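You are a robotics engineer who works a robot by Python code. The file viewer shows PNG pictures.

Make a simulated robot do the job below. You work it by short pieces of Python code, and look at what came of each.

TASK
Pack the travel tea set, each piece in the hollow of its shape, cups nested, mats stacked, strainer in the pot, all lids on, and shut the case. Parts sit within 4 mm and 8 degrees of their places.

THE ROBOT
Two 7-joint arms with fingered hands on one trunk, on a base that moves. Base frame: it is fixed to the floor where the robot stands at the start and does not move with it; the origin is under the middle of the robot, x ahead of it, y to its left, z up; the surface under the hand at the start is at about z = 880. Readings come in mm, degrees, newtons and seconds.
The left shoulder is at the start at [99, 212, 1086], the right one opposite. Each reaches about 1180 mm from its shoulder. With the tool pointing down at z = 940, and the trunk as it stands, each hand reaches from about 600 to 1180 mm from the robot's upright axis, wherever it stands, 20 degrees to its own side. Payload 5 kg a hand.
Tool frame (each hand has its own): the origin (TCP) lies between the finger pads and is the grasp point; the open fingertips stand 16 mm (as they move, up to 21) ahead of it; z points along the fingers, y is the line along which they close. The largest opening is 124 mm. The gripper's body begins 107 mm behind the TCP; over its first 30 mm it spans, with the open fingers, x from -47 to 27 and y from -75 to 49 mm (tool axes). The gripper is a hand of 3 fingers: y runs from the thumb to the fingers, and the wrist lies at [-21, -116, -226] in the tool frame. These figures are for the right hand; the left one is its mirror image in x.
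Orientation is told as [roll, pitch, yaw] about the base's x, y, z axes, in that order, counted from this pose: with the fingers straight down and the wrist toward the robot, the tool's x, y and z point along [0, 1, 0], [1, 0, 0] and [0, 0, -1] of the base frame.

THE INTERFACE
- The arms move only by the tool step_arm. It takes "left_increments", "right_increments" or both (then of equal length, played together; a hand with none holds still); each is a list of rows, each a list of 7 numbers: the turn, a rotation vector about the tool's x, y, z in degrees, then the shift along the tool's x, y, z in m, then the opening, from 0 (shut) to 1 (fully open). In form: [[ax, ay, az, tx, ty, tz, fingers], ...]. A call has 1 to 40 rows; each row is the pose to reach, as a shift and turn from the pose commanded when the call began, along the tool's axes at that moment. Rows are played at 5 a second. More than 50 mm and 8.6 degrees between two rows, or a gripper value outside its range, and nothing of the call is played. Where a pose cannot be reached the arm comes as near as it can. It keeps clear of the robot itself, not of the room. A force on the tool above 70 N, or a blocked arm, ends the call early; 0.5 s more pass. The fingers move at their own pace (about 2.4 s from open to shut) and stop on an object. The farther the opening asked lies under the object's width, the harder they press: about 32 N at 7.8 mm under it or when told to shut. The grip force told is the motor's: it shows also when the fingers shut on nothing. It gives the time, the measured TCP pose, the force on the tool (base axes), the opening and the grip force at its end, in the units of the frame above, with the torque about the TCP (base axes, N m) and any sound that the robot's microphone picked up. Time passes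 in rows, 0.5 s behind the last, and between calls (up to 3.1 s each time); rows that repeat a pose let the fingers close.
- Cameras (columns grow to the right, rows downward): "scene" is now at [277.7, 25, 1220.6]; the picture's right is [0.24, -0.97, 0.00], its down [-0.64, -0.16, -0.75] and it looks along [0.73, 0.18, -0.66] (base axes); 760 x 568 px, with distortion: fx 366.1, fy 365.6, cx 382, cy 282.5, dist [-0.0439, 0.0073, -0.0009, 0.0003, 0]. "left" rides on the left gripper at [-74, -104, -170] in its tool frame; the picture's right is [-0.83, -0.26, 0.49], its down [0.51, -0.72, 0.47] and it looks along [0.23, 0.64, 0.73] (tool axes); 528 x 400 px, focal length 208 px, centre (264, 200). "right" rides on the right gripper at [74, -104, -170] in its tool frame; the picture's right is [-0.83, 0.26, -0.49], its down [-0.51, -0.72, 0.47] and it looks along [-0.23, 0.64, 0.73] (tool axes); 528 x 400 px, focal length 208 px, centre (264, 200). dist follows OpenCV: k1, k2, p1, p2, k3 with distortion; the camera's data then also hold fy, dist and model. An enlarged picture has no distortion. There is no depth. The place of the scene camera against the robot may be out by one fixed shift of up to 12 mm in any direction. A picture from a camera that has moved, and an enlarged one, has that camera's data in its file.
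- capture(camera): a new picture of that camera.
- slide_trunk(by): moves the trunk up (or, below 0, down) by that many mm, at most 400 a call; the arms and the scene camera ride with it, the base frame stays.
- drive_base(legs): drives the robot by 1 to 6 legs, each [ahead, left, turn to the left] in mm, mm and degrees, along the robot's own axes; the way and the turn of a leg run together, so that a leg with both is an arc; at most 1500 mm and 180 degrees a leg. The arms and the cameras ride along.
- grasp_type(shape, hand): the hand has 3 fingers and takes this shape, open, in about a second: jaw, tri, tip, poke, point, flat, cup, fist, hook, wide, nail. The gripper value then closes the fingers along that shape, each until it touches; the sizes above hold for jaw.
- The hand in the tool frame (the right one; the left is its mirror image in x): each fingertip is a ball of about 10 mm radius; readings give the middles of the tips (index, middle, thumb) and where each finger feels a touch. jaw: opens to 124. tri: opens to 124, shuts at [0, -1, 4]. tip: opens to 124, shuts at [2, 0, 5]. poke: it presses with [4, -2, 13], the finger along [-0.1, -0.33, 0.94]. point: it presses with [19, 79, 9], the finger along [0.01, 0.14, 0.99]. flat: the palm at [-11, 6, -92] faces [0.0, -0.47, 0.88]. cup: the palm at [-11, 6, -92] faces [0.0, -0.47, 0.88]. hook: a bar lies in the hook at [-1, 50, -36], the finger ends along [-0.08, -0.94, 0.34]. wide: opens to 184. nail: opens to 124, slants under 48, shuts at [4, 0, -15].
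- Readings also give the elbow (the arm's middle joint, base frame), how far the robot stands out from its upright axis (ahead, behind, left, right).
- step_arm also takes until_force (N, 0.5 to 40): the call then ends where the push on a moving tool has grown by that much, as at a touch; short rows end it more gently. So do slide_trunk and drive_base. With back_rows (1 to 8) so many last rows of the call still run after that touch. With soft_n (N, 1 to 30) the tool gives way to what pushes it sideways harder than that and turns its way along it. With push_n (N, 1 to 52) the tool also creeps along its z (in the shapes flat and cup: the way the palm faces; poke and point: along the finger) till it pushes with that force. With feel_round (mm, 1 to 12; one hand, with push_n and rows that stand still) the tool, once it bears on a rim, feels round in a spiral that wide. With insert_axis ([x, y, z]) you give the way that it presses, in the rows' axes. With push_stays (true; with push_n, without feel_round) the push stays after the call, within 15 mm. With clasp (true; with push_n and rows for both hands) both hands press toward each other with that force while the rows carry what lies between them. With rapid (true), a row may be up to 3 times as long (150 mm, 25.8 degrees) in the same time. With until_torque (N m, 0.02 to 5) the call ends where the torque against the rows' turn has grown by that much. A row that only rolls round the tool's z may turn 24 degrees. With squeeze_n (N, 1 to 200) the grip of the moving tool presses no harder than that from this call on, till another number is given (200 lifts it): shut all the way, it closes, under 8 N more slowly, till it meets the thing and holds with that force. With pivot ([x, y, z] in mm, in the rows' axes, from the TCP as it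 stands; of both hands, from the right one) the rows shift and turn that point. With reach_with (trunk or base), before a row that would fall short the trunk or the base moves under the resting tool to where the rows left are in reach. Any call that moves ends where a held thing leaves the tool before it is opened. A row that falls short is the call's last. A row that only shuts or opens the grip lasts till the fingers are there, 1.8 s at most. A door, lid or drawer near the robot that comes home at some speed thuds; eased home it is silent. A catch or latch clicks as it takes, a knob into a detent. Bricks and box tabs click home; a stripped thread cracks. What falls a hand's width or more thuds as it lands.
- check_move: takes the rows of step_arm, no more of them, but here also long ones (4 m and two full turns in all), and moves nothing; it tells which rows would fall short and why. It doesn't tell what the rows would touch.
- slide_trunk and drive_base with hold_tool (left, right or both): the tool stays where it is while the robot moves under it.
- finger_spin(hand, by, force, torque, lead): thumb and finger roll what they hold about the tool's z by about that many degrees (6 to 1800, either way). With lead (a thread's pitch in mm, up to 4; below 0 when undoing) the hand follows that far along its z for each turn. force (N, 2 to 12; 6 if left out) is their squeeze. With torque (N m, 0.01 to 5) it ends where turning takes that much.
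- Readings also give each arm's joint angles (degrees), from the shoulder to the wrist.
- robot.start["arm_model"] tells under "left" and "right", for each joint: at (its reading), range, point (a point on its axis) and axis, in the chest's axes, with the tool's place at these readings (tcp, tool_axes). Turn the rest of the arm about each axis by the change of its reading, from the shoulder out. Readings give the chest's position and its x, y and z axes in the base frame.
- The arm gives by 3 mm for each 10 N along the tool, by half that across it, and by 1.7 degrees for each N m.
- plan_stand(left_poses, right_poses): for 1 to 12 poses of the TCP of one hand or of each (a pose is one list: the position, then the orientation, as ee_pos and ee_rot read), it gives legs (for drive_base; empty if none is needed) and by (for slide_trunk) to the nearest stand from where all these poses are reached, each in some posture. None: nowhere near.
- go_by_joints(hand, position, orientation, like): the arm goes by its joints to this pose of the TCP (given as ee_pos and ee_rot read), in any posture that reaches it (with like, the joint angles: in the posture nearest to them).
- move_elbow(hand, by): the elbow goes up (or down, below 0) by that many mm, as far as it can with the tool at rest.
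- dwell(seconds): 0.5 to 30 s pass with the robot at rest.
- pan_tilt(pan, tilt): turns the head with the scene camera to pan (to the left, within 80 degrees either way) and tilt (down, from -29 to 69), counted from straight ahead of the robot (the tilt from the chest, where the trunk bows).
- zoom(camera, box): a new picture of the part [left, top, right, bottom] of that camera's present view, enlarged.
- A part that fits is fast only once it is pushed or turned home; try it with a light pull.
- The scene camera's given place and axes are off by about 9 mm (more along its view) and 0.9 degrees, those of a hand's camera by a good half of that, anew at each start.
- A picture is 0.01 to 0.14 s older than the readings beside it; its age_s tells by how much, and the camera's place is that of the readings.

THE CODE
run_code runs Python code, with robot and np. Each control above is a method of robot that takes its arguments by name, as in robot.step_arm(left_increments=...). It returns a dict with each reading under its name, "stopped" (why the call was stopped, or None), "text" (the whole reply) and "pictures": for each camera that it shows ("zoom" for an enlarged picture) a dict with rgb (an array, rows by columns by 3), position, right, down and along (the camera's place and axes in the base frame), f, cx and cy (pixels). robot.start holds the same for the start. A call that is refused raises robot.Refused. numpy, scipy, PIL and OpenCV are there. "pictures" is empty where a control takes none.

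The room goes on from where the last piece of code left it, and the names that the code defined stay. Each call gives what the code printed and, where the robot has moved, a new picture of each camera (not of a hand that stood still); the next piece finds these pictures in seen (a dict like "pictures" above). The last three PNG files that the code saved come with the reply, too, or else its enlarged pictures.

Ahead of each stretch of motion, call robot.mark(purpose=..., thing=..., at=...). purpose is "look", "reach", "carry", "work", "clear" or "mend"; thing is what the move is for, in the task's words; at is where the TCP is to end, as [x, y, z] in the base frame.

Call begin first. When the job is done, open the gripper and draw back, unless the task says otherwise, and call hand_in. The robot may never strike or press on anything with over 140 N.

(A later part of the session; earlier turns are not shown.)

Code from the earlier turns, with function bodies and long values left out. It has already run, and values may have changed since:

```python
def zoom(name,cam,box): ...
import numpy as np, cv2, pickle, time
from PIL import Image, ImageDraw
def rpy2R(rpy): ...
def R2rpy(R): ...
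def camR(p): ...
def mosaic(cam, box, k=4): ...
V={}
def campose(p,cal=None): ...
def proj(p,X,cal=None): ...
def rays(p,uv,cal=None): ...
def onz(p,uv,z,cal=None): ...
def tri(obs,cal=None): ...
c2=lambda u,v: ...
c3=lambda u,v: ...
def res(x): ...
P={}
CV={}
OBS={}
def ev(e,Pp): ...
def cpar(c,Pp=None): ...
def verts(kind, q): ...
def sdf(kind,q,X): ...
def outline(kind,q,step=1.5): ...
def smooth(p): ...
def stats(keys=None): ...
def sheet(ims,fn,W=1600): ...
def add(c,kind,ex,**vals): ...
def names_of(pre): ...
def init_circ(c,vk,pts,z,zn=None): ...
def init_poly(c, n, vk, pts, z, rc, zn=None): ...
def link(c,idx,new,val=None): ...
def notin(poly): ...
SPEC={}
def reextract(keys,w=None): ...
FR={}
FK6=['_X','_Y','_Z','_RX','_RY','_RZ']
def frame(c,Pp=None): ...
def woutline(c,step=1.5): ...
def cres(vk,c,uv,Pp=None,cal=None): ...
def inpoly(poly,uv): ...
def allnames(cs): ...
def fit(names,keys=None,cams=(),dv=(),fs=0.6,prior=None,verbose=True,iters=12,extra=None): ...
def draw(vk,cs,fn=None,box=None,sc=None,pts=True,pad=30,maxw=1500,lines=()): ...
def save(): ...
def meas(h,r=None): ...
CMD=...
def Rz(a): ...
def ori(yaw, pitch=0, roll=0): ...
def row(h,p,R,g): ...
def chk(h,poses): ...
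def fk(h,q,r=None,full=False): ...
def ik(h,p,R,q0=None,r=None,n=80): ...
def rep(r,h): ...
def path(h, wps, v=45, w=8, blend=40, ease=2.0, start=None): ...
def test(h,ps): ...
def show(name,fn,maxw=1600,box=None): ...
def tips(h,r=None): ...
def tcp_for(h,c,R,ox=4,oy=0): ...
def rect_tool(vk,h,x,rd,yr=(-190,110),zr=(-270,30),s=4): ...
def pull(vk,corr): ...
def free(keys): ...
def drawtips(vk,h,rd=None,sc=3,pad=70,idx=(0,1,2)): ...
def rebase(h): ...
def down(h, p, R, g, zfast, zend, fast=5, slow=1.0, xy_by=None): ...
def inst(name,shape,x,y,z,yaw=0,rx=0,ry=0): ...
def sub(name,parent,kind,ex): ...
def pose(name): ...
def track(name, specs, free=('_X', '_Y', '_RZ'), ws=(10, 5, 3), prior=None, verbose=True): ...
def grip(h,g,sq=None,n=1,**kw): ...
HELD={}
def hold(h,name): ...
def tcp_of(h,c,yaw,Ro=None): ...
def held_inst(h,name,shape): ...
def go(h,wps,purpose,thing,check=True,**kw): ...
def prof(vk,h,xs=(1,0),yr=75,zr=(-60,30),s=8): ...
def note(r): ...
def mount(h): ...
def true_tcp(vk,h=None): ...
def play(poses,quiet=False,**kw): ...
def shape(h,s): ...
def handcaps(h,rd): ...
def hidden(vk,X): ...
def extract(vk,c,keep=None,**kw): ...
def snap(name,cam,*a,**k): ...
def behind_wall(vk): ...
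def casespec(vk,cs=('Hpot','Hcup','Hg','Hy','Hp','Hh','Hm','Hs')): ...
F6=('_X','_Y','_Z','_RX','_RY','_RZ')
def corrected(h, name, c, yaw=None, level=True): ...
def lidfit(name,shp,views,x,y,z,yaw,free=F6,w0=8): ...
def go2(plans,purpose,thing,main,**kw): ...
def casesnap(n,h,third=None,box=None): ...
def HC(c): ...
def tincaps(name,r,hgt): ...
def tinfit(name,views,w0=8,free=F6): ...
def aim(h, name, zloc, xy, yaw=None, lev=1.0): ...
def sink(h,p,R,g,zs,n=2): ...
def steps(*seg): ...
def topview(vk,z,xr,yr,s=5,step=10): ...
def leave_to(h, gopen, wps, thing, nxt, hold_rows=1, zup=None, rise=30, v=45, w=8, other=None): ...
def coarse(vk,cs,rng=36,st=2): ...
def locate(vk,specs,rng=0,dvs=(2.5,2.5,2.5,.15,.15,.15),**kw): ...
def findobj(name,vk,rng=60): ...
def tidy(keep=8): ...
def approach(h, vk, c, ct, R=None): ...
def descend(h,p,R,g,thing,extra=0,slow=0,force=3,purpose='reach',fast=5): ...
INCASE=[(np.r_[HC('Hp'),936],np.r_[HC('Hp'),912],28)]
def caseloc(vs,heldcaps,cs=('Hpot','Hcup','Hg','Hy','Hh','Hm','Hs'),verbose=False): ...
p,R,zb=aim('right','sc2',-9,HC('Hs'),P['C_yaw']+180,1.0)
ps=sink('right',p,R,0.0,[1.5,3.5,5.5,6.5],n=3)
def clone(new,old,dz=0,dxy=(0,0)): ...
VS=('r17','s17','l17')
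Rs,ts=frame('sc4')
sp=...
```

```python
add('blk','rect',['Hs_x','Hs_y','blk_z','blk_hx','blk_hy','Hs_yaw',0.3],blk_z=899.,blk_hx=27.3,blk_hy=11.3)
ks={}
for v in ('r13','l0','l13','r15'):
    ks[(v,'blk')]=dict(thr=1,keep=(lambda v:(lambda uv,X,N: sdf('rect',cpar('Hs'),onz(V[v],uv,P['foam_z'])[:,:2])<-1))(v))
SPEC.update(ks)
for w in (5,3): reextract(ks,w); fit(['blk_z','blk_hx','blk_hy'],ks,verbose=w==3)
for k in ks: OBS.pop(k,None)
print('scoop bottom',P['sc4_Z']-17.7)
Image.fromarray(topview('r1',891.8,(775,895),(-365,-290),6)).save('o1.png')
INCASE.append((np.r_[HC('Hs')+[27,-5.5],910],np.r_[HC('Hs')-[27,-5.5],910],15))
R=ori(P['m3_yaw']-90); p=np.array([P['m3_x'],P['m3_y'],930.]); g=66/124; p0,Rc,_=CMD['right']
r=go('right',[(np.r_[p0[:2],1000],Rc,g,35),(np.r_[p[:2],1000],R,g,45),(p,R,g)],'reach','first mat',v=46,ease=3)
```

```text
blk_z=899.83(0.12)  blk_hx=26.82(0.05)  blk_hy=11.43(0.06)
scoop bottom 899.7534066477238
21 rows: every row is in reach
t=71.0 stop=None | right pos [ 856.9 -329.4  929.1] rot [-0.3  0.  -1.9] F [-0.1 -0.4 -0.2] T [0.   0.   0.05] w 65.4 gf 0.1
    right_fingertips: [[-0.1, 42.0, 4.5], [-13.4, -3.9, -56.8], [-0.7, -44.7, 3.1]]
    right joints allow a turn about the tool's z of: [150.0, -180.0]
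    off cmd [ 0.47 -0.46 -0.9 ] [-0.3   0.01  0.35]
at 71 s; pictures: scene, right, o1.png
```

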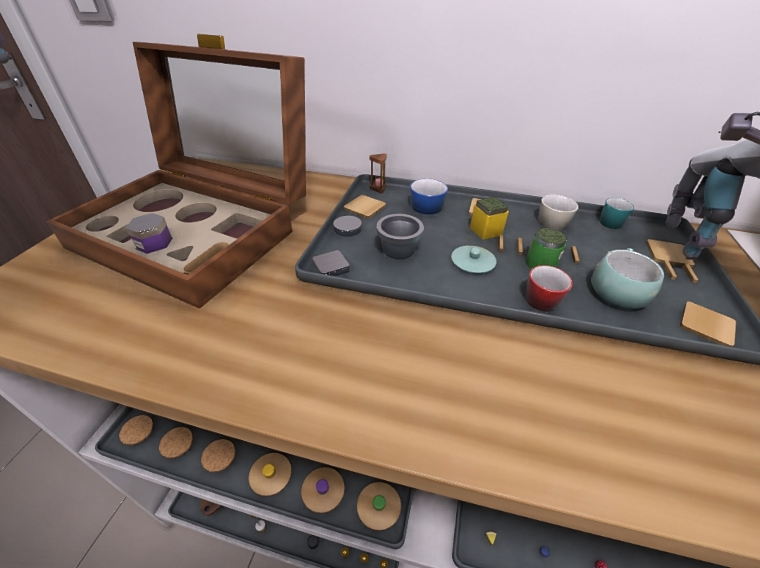

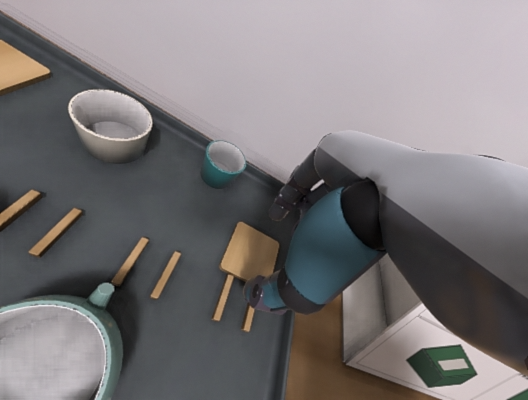

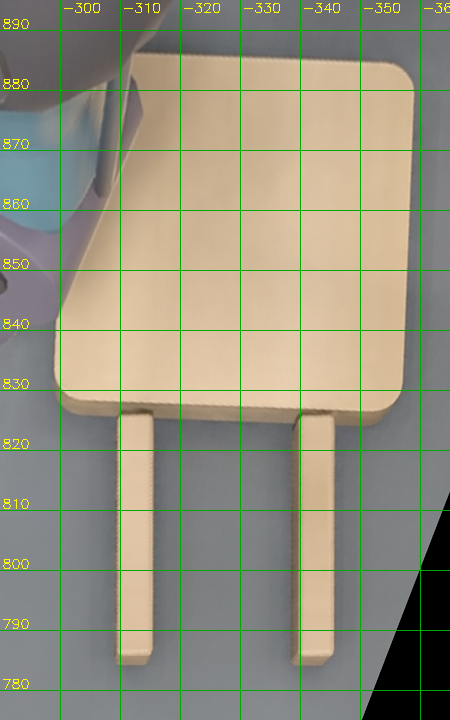

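```python
snap('r18','right',[0,60,300,400],4)
locate('r18',{'m3':{},'teali':dict(pol=-1),'grey':dict(side='far'),'poti':dict(pol=-1)},rng=20)
P['tray_z']=P['mat_z']-5.85
p,R=approach('right','r18',[P['m3_x'],P['m3_y']+0.3,P['tray_z']],[0,-0.8,16.3],ori(P['m3_yaw']-90,0.2))
r=descend('right',p,R,66/124,'first mat',extra=4,slow=2,force=3.5)
```

```text
dv r18 [ 0.65 -1.55 -0.49 -0.27 -0.08  0.05] ('r18', 'm3') 116 med -0.03 mad 0.18 | ('r18', 'teali') 89 med 0.06 mad 0.26 | ('r18', 'grey') 64 med 0.07 mad 0.32 | ('r18', 'poti') 49 med -0.03 mad 0.36 | 
t=74.4 stop=stopped in row 14 (right hand): the force on the tool changed by as much as was asked; the commanded pose now lies on the row's line, as far along as the tool got | right pos [ 855.8 -326.7  901.9] rot [-0.1 -0.4 -2.4] F [ 0.  -0.2  0.1] T [0.01 0.05 0.02] w 65.8 gf 0.2
    right_fingertips: [[-0.1, 42.0, 4.5], [-13.4, -3.9, -56.8], [-0.7, -44.7, 3.1]]
    right_touch: [-, -, [5.2, -47.8, 14.3]]
    right joints allow a turn about the tool's z of: [150.0, -190.0]
    stopped in row 14 (right hand): the force on the tool changed by as much as was asked; the commanded pose now lies on the row's line, as far along as the tool got
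    off cmd [-1.13  1.08  0.  ] [-0.3   0.1   0.04]
at 74 s; pictures: scene, right, 374_zoom.png, 375_zoom.png, 376_zoom.png
```

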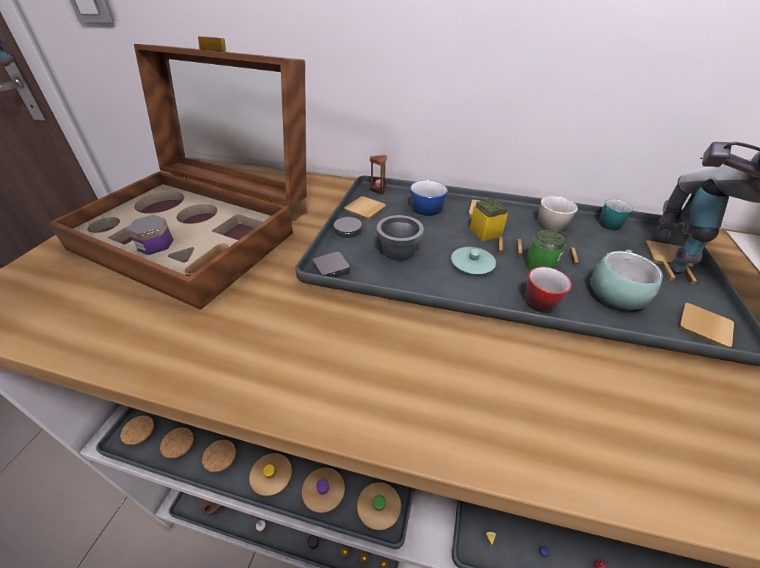

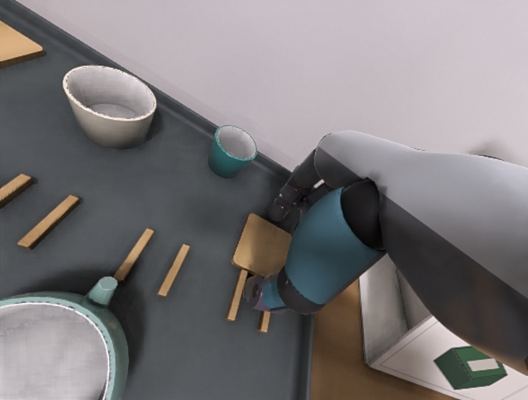

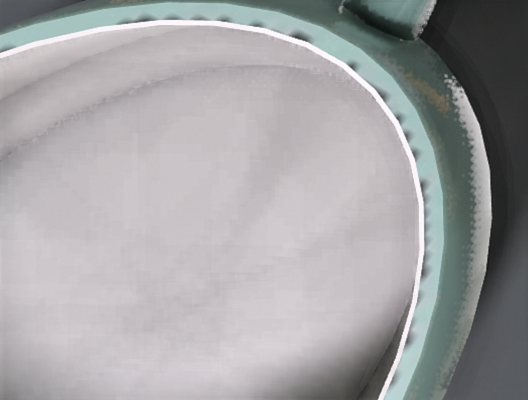

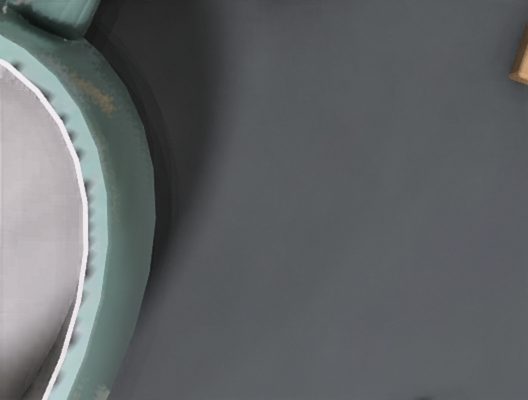

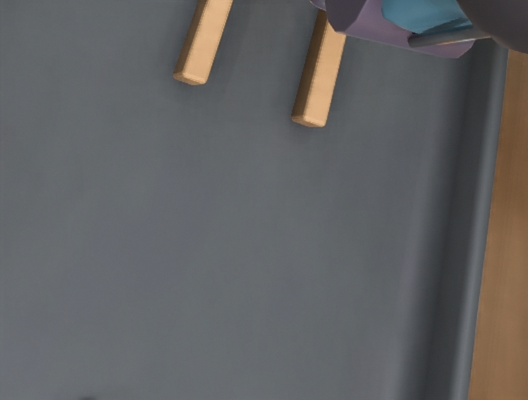

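```python
p,R,g=CMD['right']; p=p+[0,0,-1.5]
robot.mark(purpose='reach',thing='first mat',at=list(p))
r=play({'right':[(p,R,0.0),(p,R,0.0)]},squeeze_n=5)
snap('r19','right',[215,180,320,310],6); snap('s19','scene',[630,190,740,290],6)
sheet([V['r19']['rgb'],np.clip((V['s19']['rgb']/255.)**0.7*255,0,255).astype(np.uint8)],'o1.png')
```

```text
t=75.2 stop=None | right pos [ 855.5 -326.4  902. ] rot [ 0.  -0.3 -2.4] F [0.  0.1 4.6] T [0.01 0.08 0.02] w 54.1 gf 0.1
    right_fingertips: [[0.1, 34.1, 4.7], [-13.4, -3.9, -56.8], [-0.2, -39.5, 4.2]]
    right_touch: [[2.4, 32.6, 13.9], -, [5.3, -44.7, 16.1]]
    right joints allow a turn about the tool's z of: [150.0, -190.0]
    off cmd [-1.43  1.38  1.6 ] [-0.2   0.2   0.04]
at 75 s; pictures: scene, right, o1.png
```

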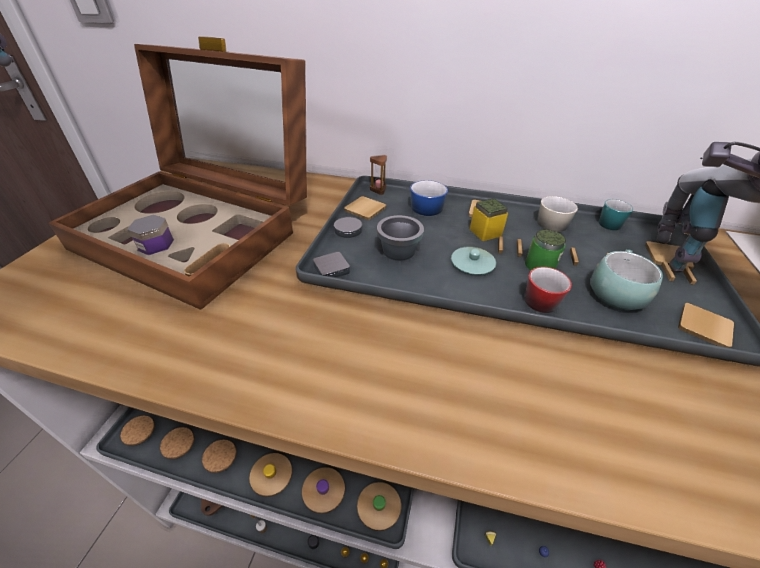

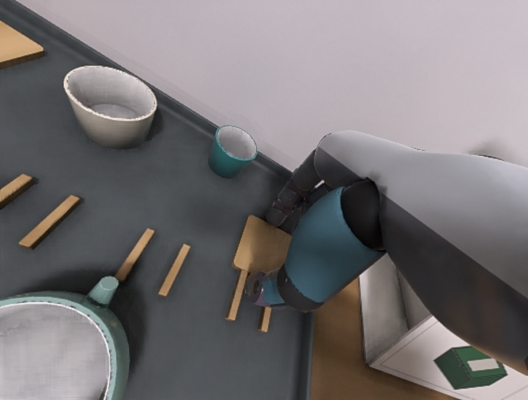

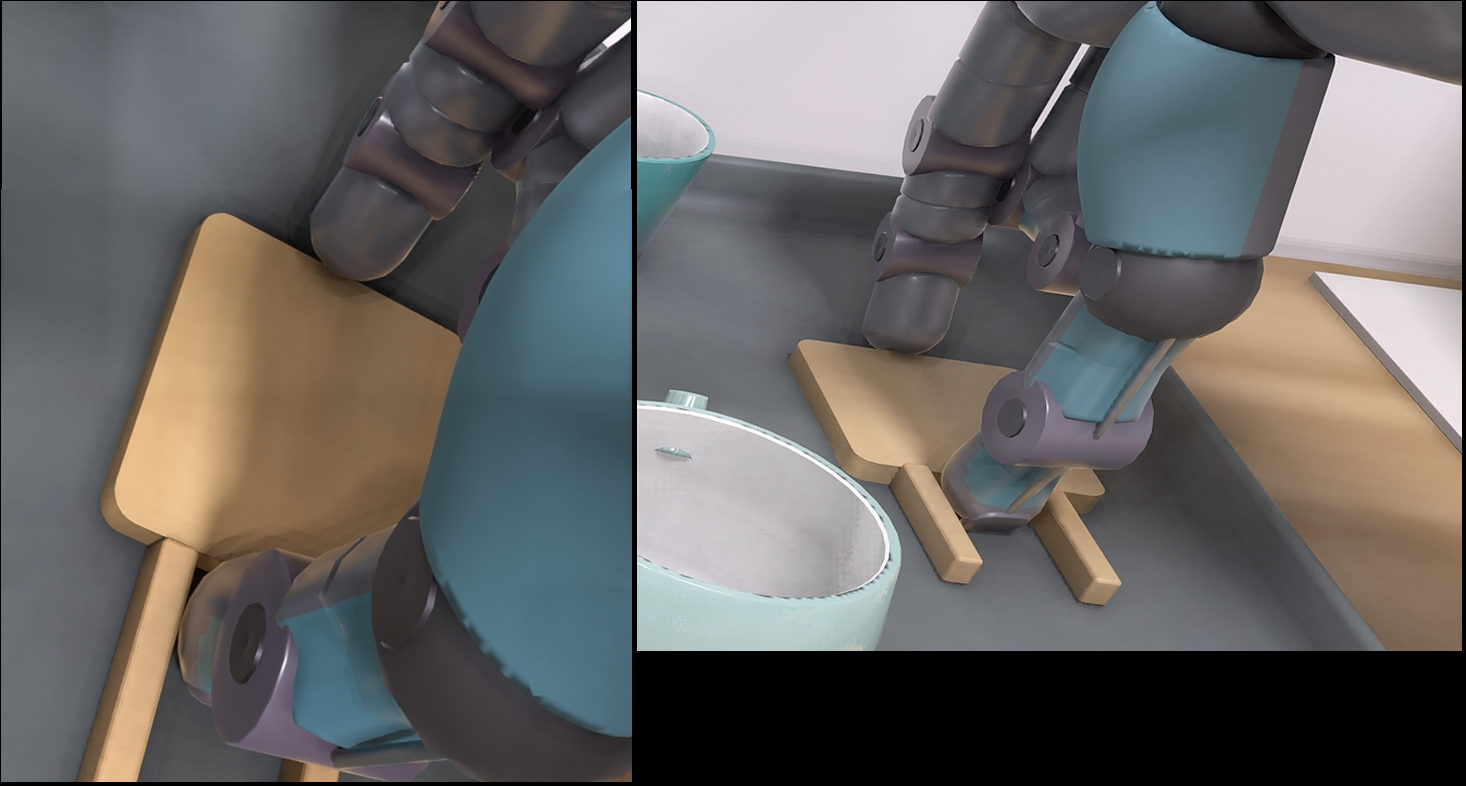

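```python
c=robot.capture(camera='right'); print(c['text'][:1500])
r=grip('right',0.0)
snap('r19','right',[215,180,320,310],6); snap('s19','scene',[630,190,740,290],6)
sheet([V['r19']['rgb'],np.clip((V['s19']['rgb']/255.)**0.7*255,0,255).astype(np.uint8)],'o1.png')
```

```text
taken
t=75.9 stop=None | right pos [ 856.1 -326.5  902.2] rot [ 0.  -0.5 -2.6] F [ 1.1 -0.1  4.9] T [ 0.02 -0.03  0.03] w 48.7 gf 5.2
    left_mean force: [-0.18, -0.29, 0.18]
    right_mean force: [-0.08, 0.42, 4.09]
    right_fingertips: [[0.4, 31.1, 5.1], [-13.4, -3.8, -59.7], [-0.1, -37.0, 3.4]]
    right_touch: [[0.9, 26.6, 10.7], -, [-0.5, -30.9, 10.6]]
    right joints allow a turn about the tool's z of: [150.0, -190.0]
    off cmd [-0.83  1.28  1.8 ] [-0.21 -0.   -0.16]
at 76 s; pictures: scene, right, o1.png
```

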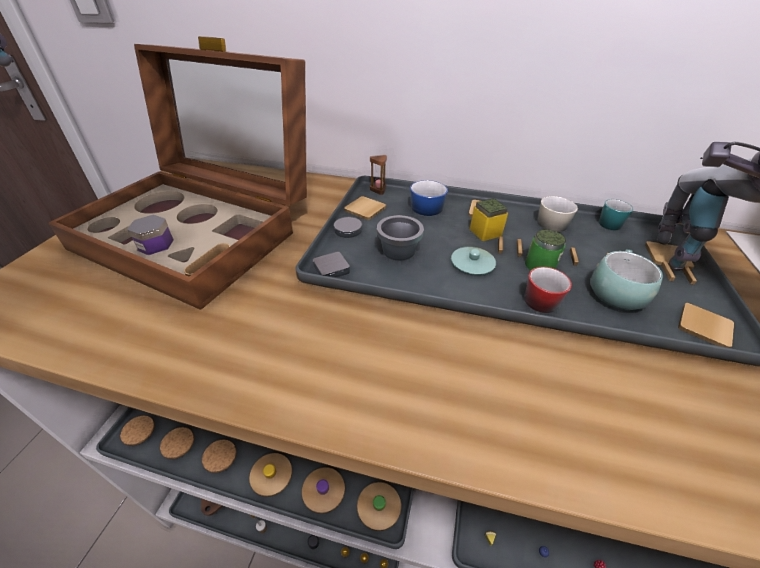

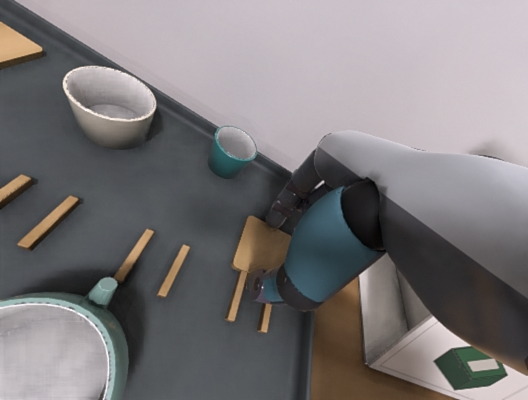

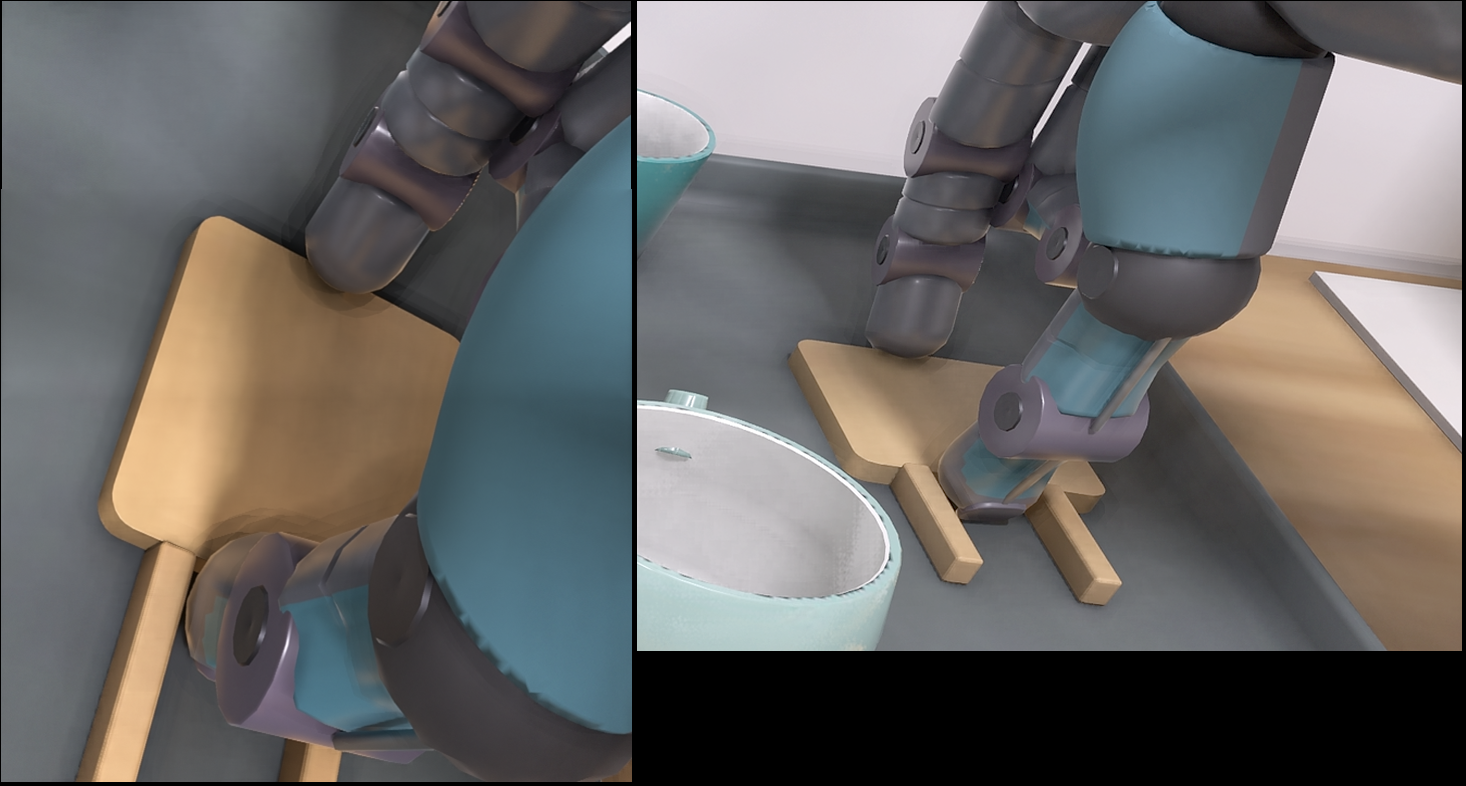

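```python
inst('mA','mat',P['m3_x'],P['m3_y'],P['mat_z'],P['m3_yaw']); hold('right','mA'); print(HELD['right'][1])
p0,R,g=CMD['right']
robot.mark(purpose='carry',thing='first mat',at=list(p0+[0,0,12]))
r=play({'right':[(p0+[0,0,z],R,g) for z in (3,7,12)]})
snap('r20','right',[215,180,320,310],6); snap('s20','scene',[630,190,740,290],6)
sheet([V['r20']['rgb'],np.clip((V['s20']['rgb']/255.)**0.7*255,0,255).astype(np.uint8)],'o1.png')
```

```text
[-2.43  0.35 10.25]
t=77.2 stop=stopped in row 3 (right hand): the held thing left the tool; the commanded pose is now the measured one | right pos [ 856.9 -327.5  910.8] rot [ 0.  -0.5 -2.4] F [ 0.5 -1.2 -0.1] T [ 0.02  0.01 -0.02] w 41.0 gf 5.0
    right_fingertips: [[2.1, 25.0, 4.4], [-12.9, -3.4, -69.0], [0.1, -28.9, 2.4]]
    right_touch: [[-4.6, 26.4, 14.2], -, -]
    right joints allow a turn about the tool's z of: [150.0, -190.0]
    stopped in row 3 (right hand): the held thing left the tool; the commanded pose is now the measured one
    off cmd [0. 0. 0.] [0. 0. 0.]
at 79 s; pictures: scene, right, o1.png
```

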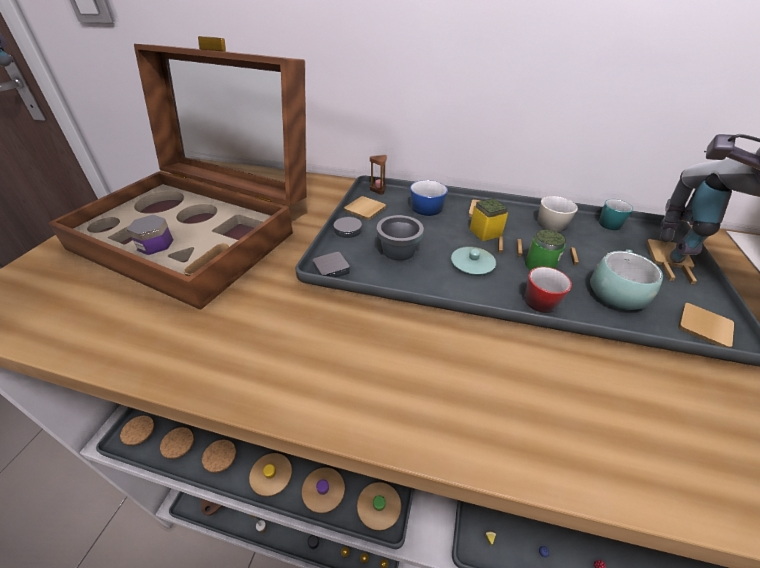

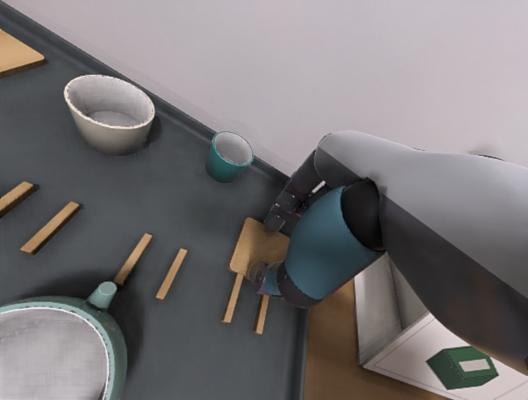

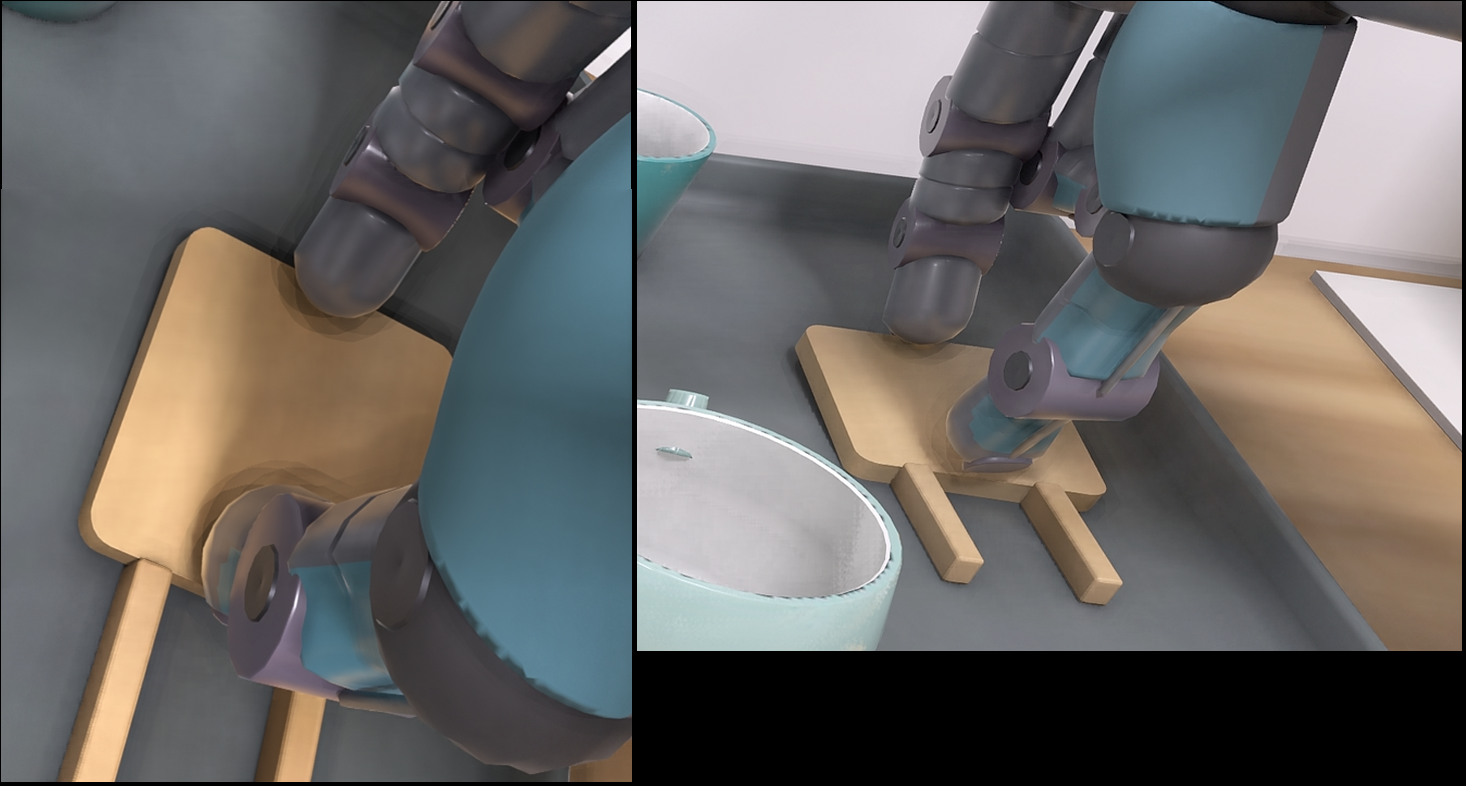

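```python
robot.mark(purpose='mend',thing='first mat',at=list(CMD['right'][0]))
shape('right','nail')
p0,R,_=CMD['right']
r=play({'right':[(p0,R,53/124)]})
snap('r21','right',[60,80,320,330],5); snap('s21','scene',[630,170,740,290],6)
sheet([V['r21']['rgb'][450:1250,750:1300],np.clip((V['s21']['rgb']/255.)**0.7*255,0,255).astype(np.uint8)],'o1.png')
```

```text
t=79.7 stop=None | right pos [ 856.5 -327.5  910.9] rot [ 0.  -0.5 -2.4] F [0.3 0.5 0.4] T [0.04 0.01 0.01] w 112.2 gf 0.0
    right_fingertips: [[0.0, 70.3, 3.2], [-12.8, -4.2, -57.1], [-0.1, -70.2, 3.0]]
t=81.5 stop=None | right pos [ 856.5 -327.5  911. ] rot [ 0.  -0.5 -2.4] F [-0.5 -0.1  0.1] T [0.04 0.   0.01] w 53.7 gf 0.0
    left_mean force: [-0.1, 0.22, -0.08]
    right_mean force: [0.08, 0.16, 0.0]
    right_fingertips: [[2.0, 37.4, -10.9], [-13.4, -3.8, -56.2], [1.9, -36.8, -11.1]]
    right joints allow a turn about the tool's z of: [150.0, -190.0]
    off cmd [-0.4  0.   0.2] [0. 0. 0.]
at 81 s; pictures: scene, right, o1.png
```

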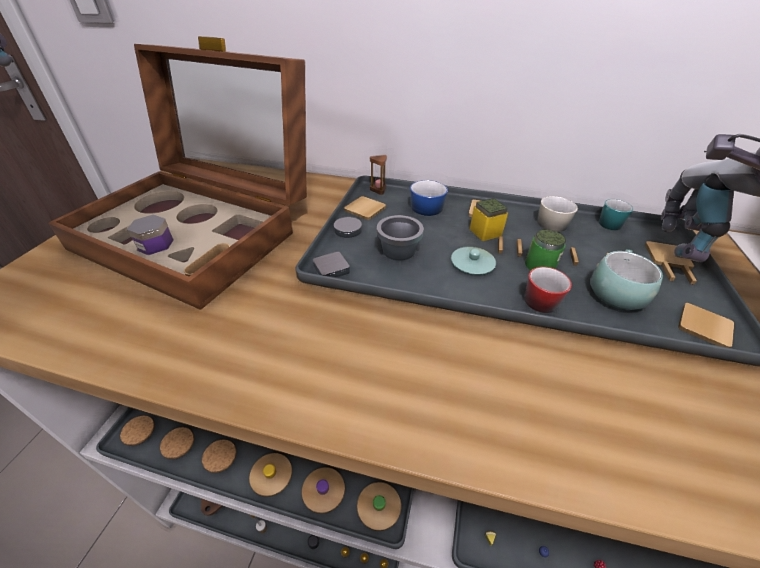

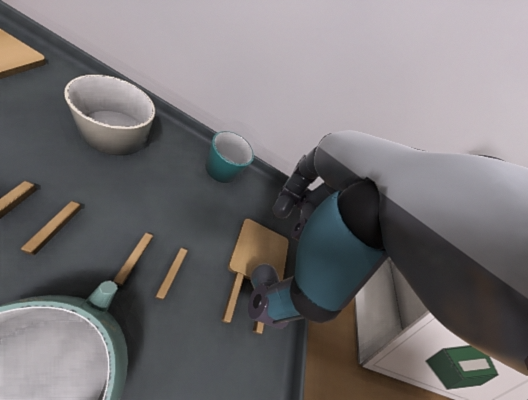

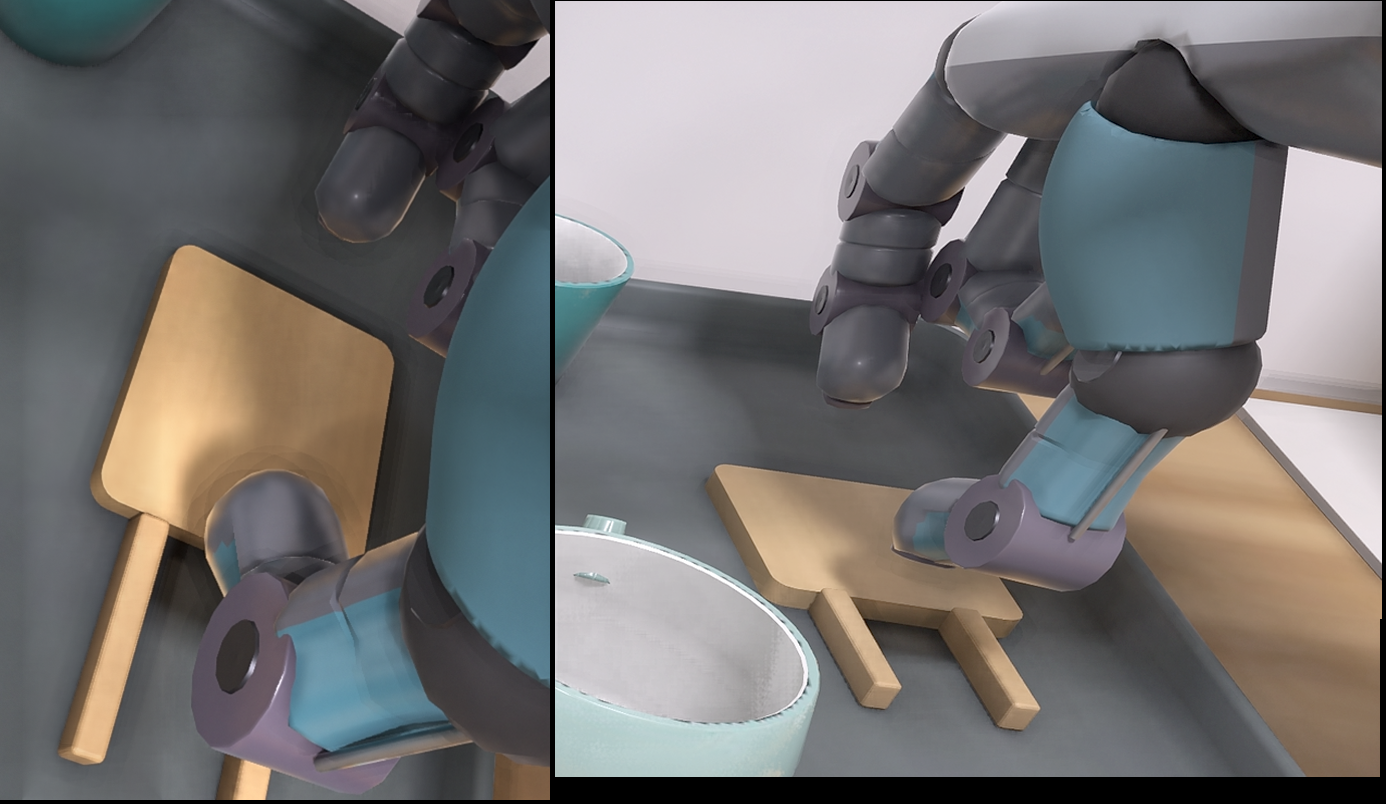

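```python
def blank(): Image.fromarray(np.zeros((4,4,3),np.uint8)).save('o0.png')
locate('r21',{'teali':dict(pol=-1),'grey':dict(side='far'),'m3':{}},rng=20)
inst('mA','mat',P['m3_x'],P['m3_y'],P['mat_z'],P['m3_yaw']); track('mA',{('r21','mA'):{}},ws=(6,3))
p,R=approach('right','r21',[P['mA_X'],P['mA_Y']+0.5,P['tray_z']],[2.0,0.2,1.0],ori(P['mA_RZ']-90,0.0))
r=descend('right',p,R,53/124,'first mat',extra=4,slow=2,force=3.5,purpose='mend'); print(p); blank()
```

```text
dv r21 [-0.16 -0.76 -0.94 -0.07 -0.07  0.08] ('r21', 'teali') 88 med 0.14 mad 0.20 | ('r21', 'grey') 33 med -0.05 mad 0.22 | ('r21', 'm3') 59 med 0.01 mad 1.43 | 
mA [ 856.3  -329.02  891.96    0.      0.     89.78] sd {'_X': 0.08, '_Y': 0.05, '_RZ': 0.18} ('r21', 'mA') 65 med -0.02 mad 0.06 | 
t=84.6 stop=stopped in row 13 (right hand): the force on the tool changed by as much as was asked; the commanded pose now lies on the row's line, as far along as the tool got | right pos [ 855.1 -329.3  886.5] rot [-0.1  0.  -0.2] F [-0.2 -1.   0.9] T [-0.01 -0.01 -0.04] w 52.6 gf 0.0
    right_fingertips: [[1.6, 36.1, -11.1], [-13.4, -3.8, -56.2], [1.8, -36.7, -11.9]]
    right_touch: [[5.8, 32.0, -1.9], -, -]
    right joints allow a turn about the tool's z of: [150.0, -190.0]
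    stopped in row 13 (right hand): the force on the tool changed by as much as was asked; the commanded pose now lies on the row's line, as far along as the tool got
    off cmd [-0.79  1.12  0.  ] [-0.07  0.06 -0.07]
[ 855.89 -330.42  887.51]
at 85 s; pictures: scene, right
```

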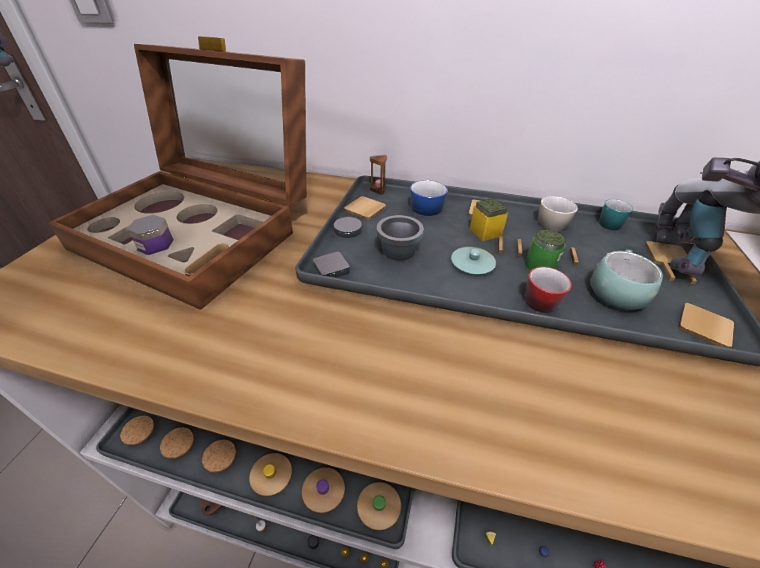

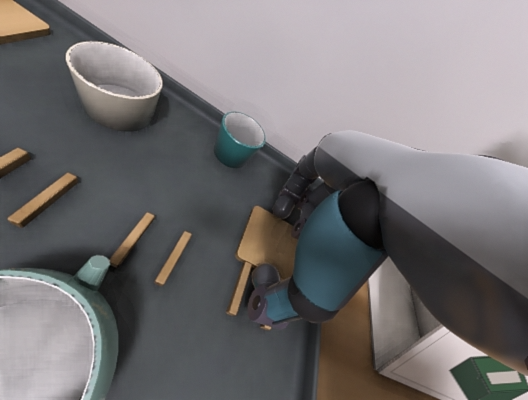

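```python
p,R,g=CMD['right']
robot.mark(purpose='mend',thing='first mat',at=list(p-[0,0,4]))
r=play({'right':[(p-[0,0,1.5],R,g),(p-[0,0,3],R,0.0),(p-[0,0,4.5],R,0.0),(p-[0,0,4.5],R,0.0),(p-[0,0,4.5],R,0.0)]},squeeze_n=10)
snap('r22','right',[215,180,320,330],6); snap('s22','scene',[630,190,740,290],6)
sheet([V['r22']['rgb'],np.clip((V['s22']['rgb']/255.)**0.7*255,0,255).astype(np.uint8)],'o1.png')
```

```text
t=86.0 stop=None | right pos [ 856.6 -329.8  886.3] rot [-0.1 -0.2 -0.1] F [-0.1 -0.2  9.4] T [ 0.   -0.06 -0.02] w 51.4 gf 4.5
    left_mean force: [0.03, -0.16, 0.2]
    right_mean force: [-0.33, 0.11, 7.61]
    right_fingertips: [[2.8, 34.1, -12.2], [-12.8, -3.5, -64.5], [1.2, -36.4, -13.5]]
    right_touch: [[3.4, 29.0, -6.4], -, [2.2, -28.5, -5.9]]
    right joints allow a turn about the tool's z of: [150.0, -190.0]
    off cmd [0.71 0.62 4.3 ] [-0.07 -0.14  0.03]
at 86 s; pictures: scene, o1.png
```

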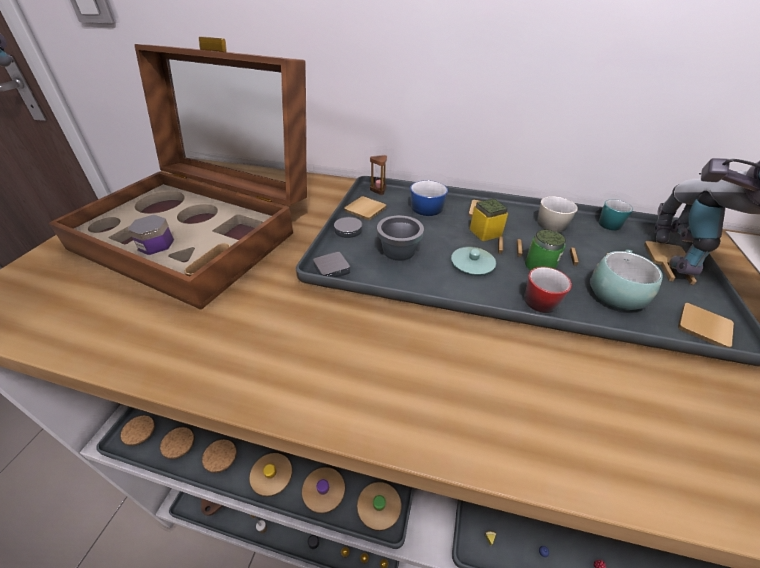

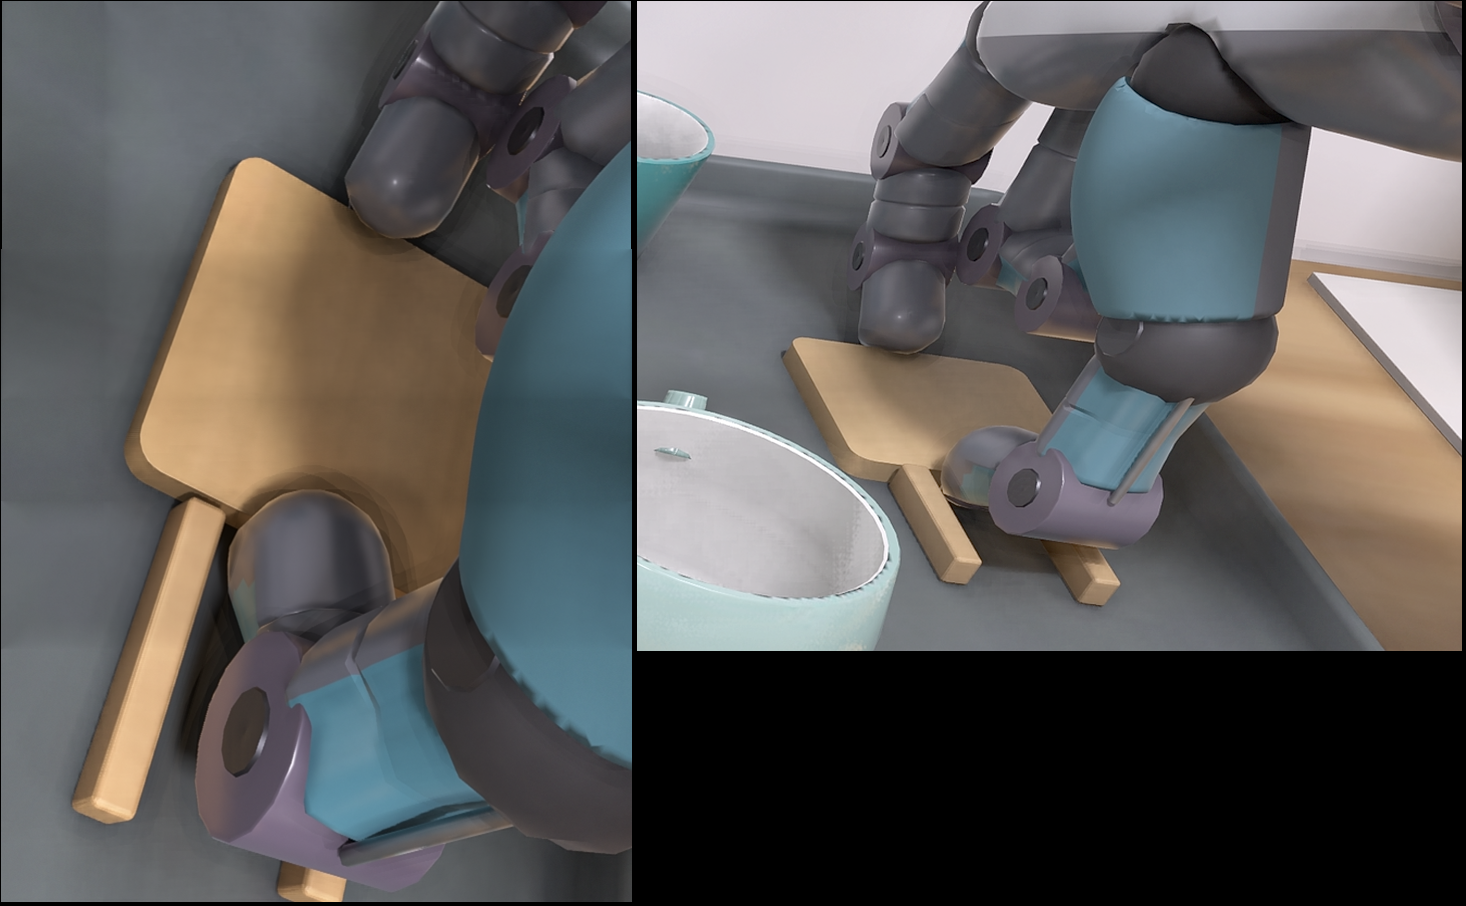

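```python
r=grip('right',0.0,20,n=2); blank()
```

```text
t=86.7 stop=None | right pos [ 856.6 -329.9  886.4] rot [-0.1 -0.2 -0.1] F [-0.3  0.2  7.8] T [ 0.03 -0.05  0.  ] w 51.4 gf 4.9
    left_mean force: [0.42, -0.18, -0.01]
    right_mean force: [-0.28, 0.3, 8.59]
    right_fingertips: [[2.8, 34.1, -12.2], [-13.0, -4.2, -63.1], [1.2, -36.4, -13.5]]
    right_touch: [[3.9, 29.0, -6.6], -, [2.3, -28.4, -5.8]]
    right joints allow a turn about the tool's z of: [150.0, -190.0]
    off cmd [0.71 0.52 4.4 ] [-0.07 -0.14  0.03]
at 87 s; pictures: scene
```

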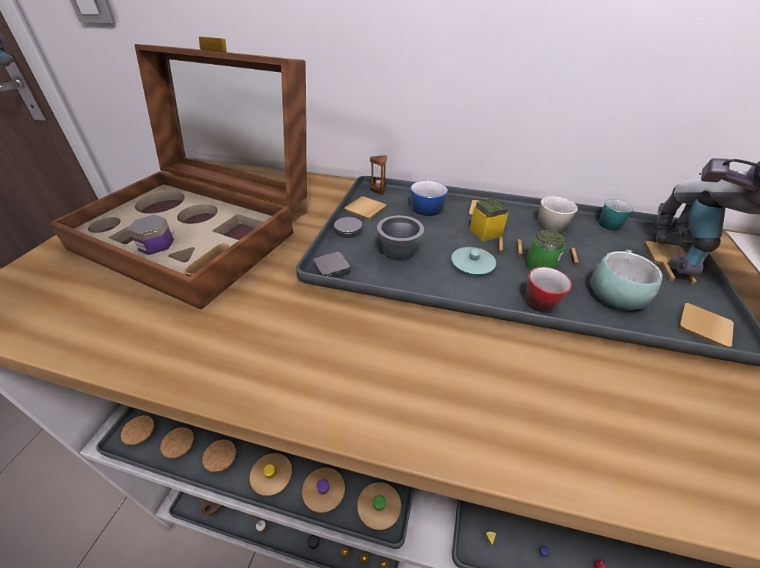

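```python
p0,R,g=CMD['right']
robot.mark(purpose='carry',thing='first mat',at=list(p0+[0,0,16]))
r=play({'right':[(p0+[0,0,z],R,g) for z in (2,4,6,9,12.5,16)]})
snap('r23','right',[215,180,320,330],6); snap('s23','scene',[630,190,740,290],6)
sheet([V['r23']['rgb'],np.clip((V['s23']['rgb']/255.)**0.7*255,0,255).astype(np.uint8)],'o1.png')
```

```text
t=88.4 stop=None | right pos [ 856.7 -329.4  896.5] rot [-0.3 -0.1 -0.1] F [ 0.   0.1 -0.1] T [0.   0.01 0.03] w 51.4 gf 12.3
    right_fingertips: [[2.8, 34.1, -12.2], [-12.9, -4.2, -64.0], [3.5, -35.2, -13.5]]
    right_touch: [[-3.5, 29.3, -3.6], -, [-1.6, -29.5, -2.2]]
    right joints allow a turn about the tool's z of: [150.0, -180.0]
    off cmd [ 0.81  1.02 -1.5 ] [-0.27 -0.04  0.03]
at 88 s; pictures: scene, right, o1.png
```

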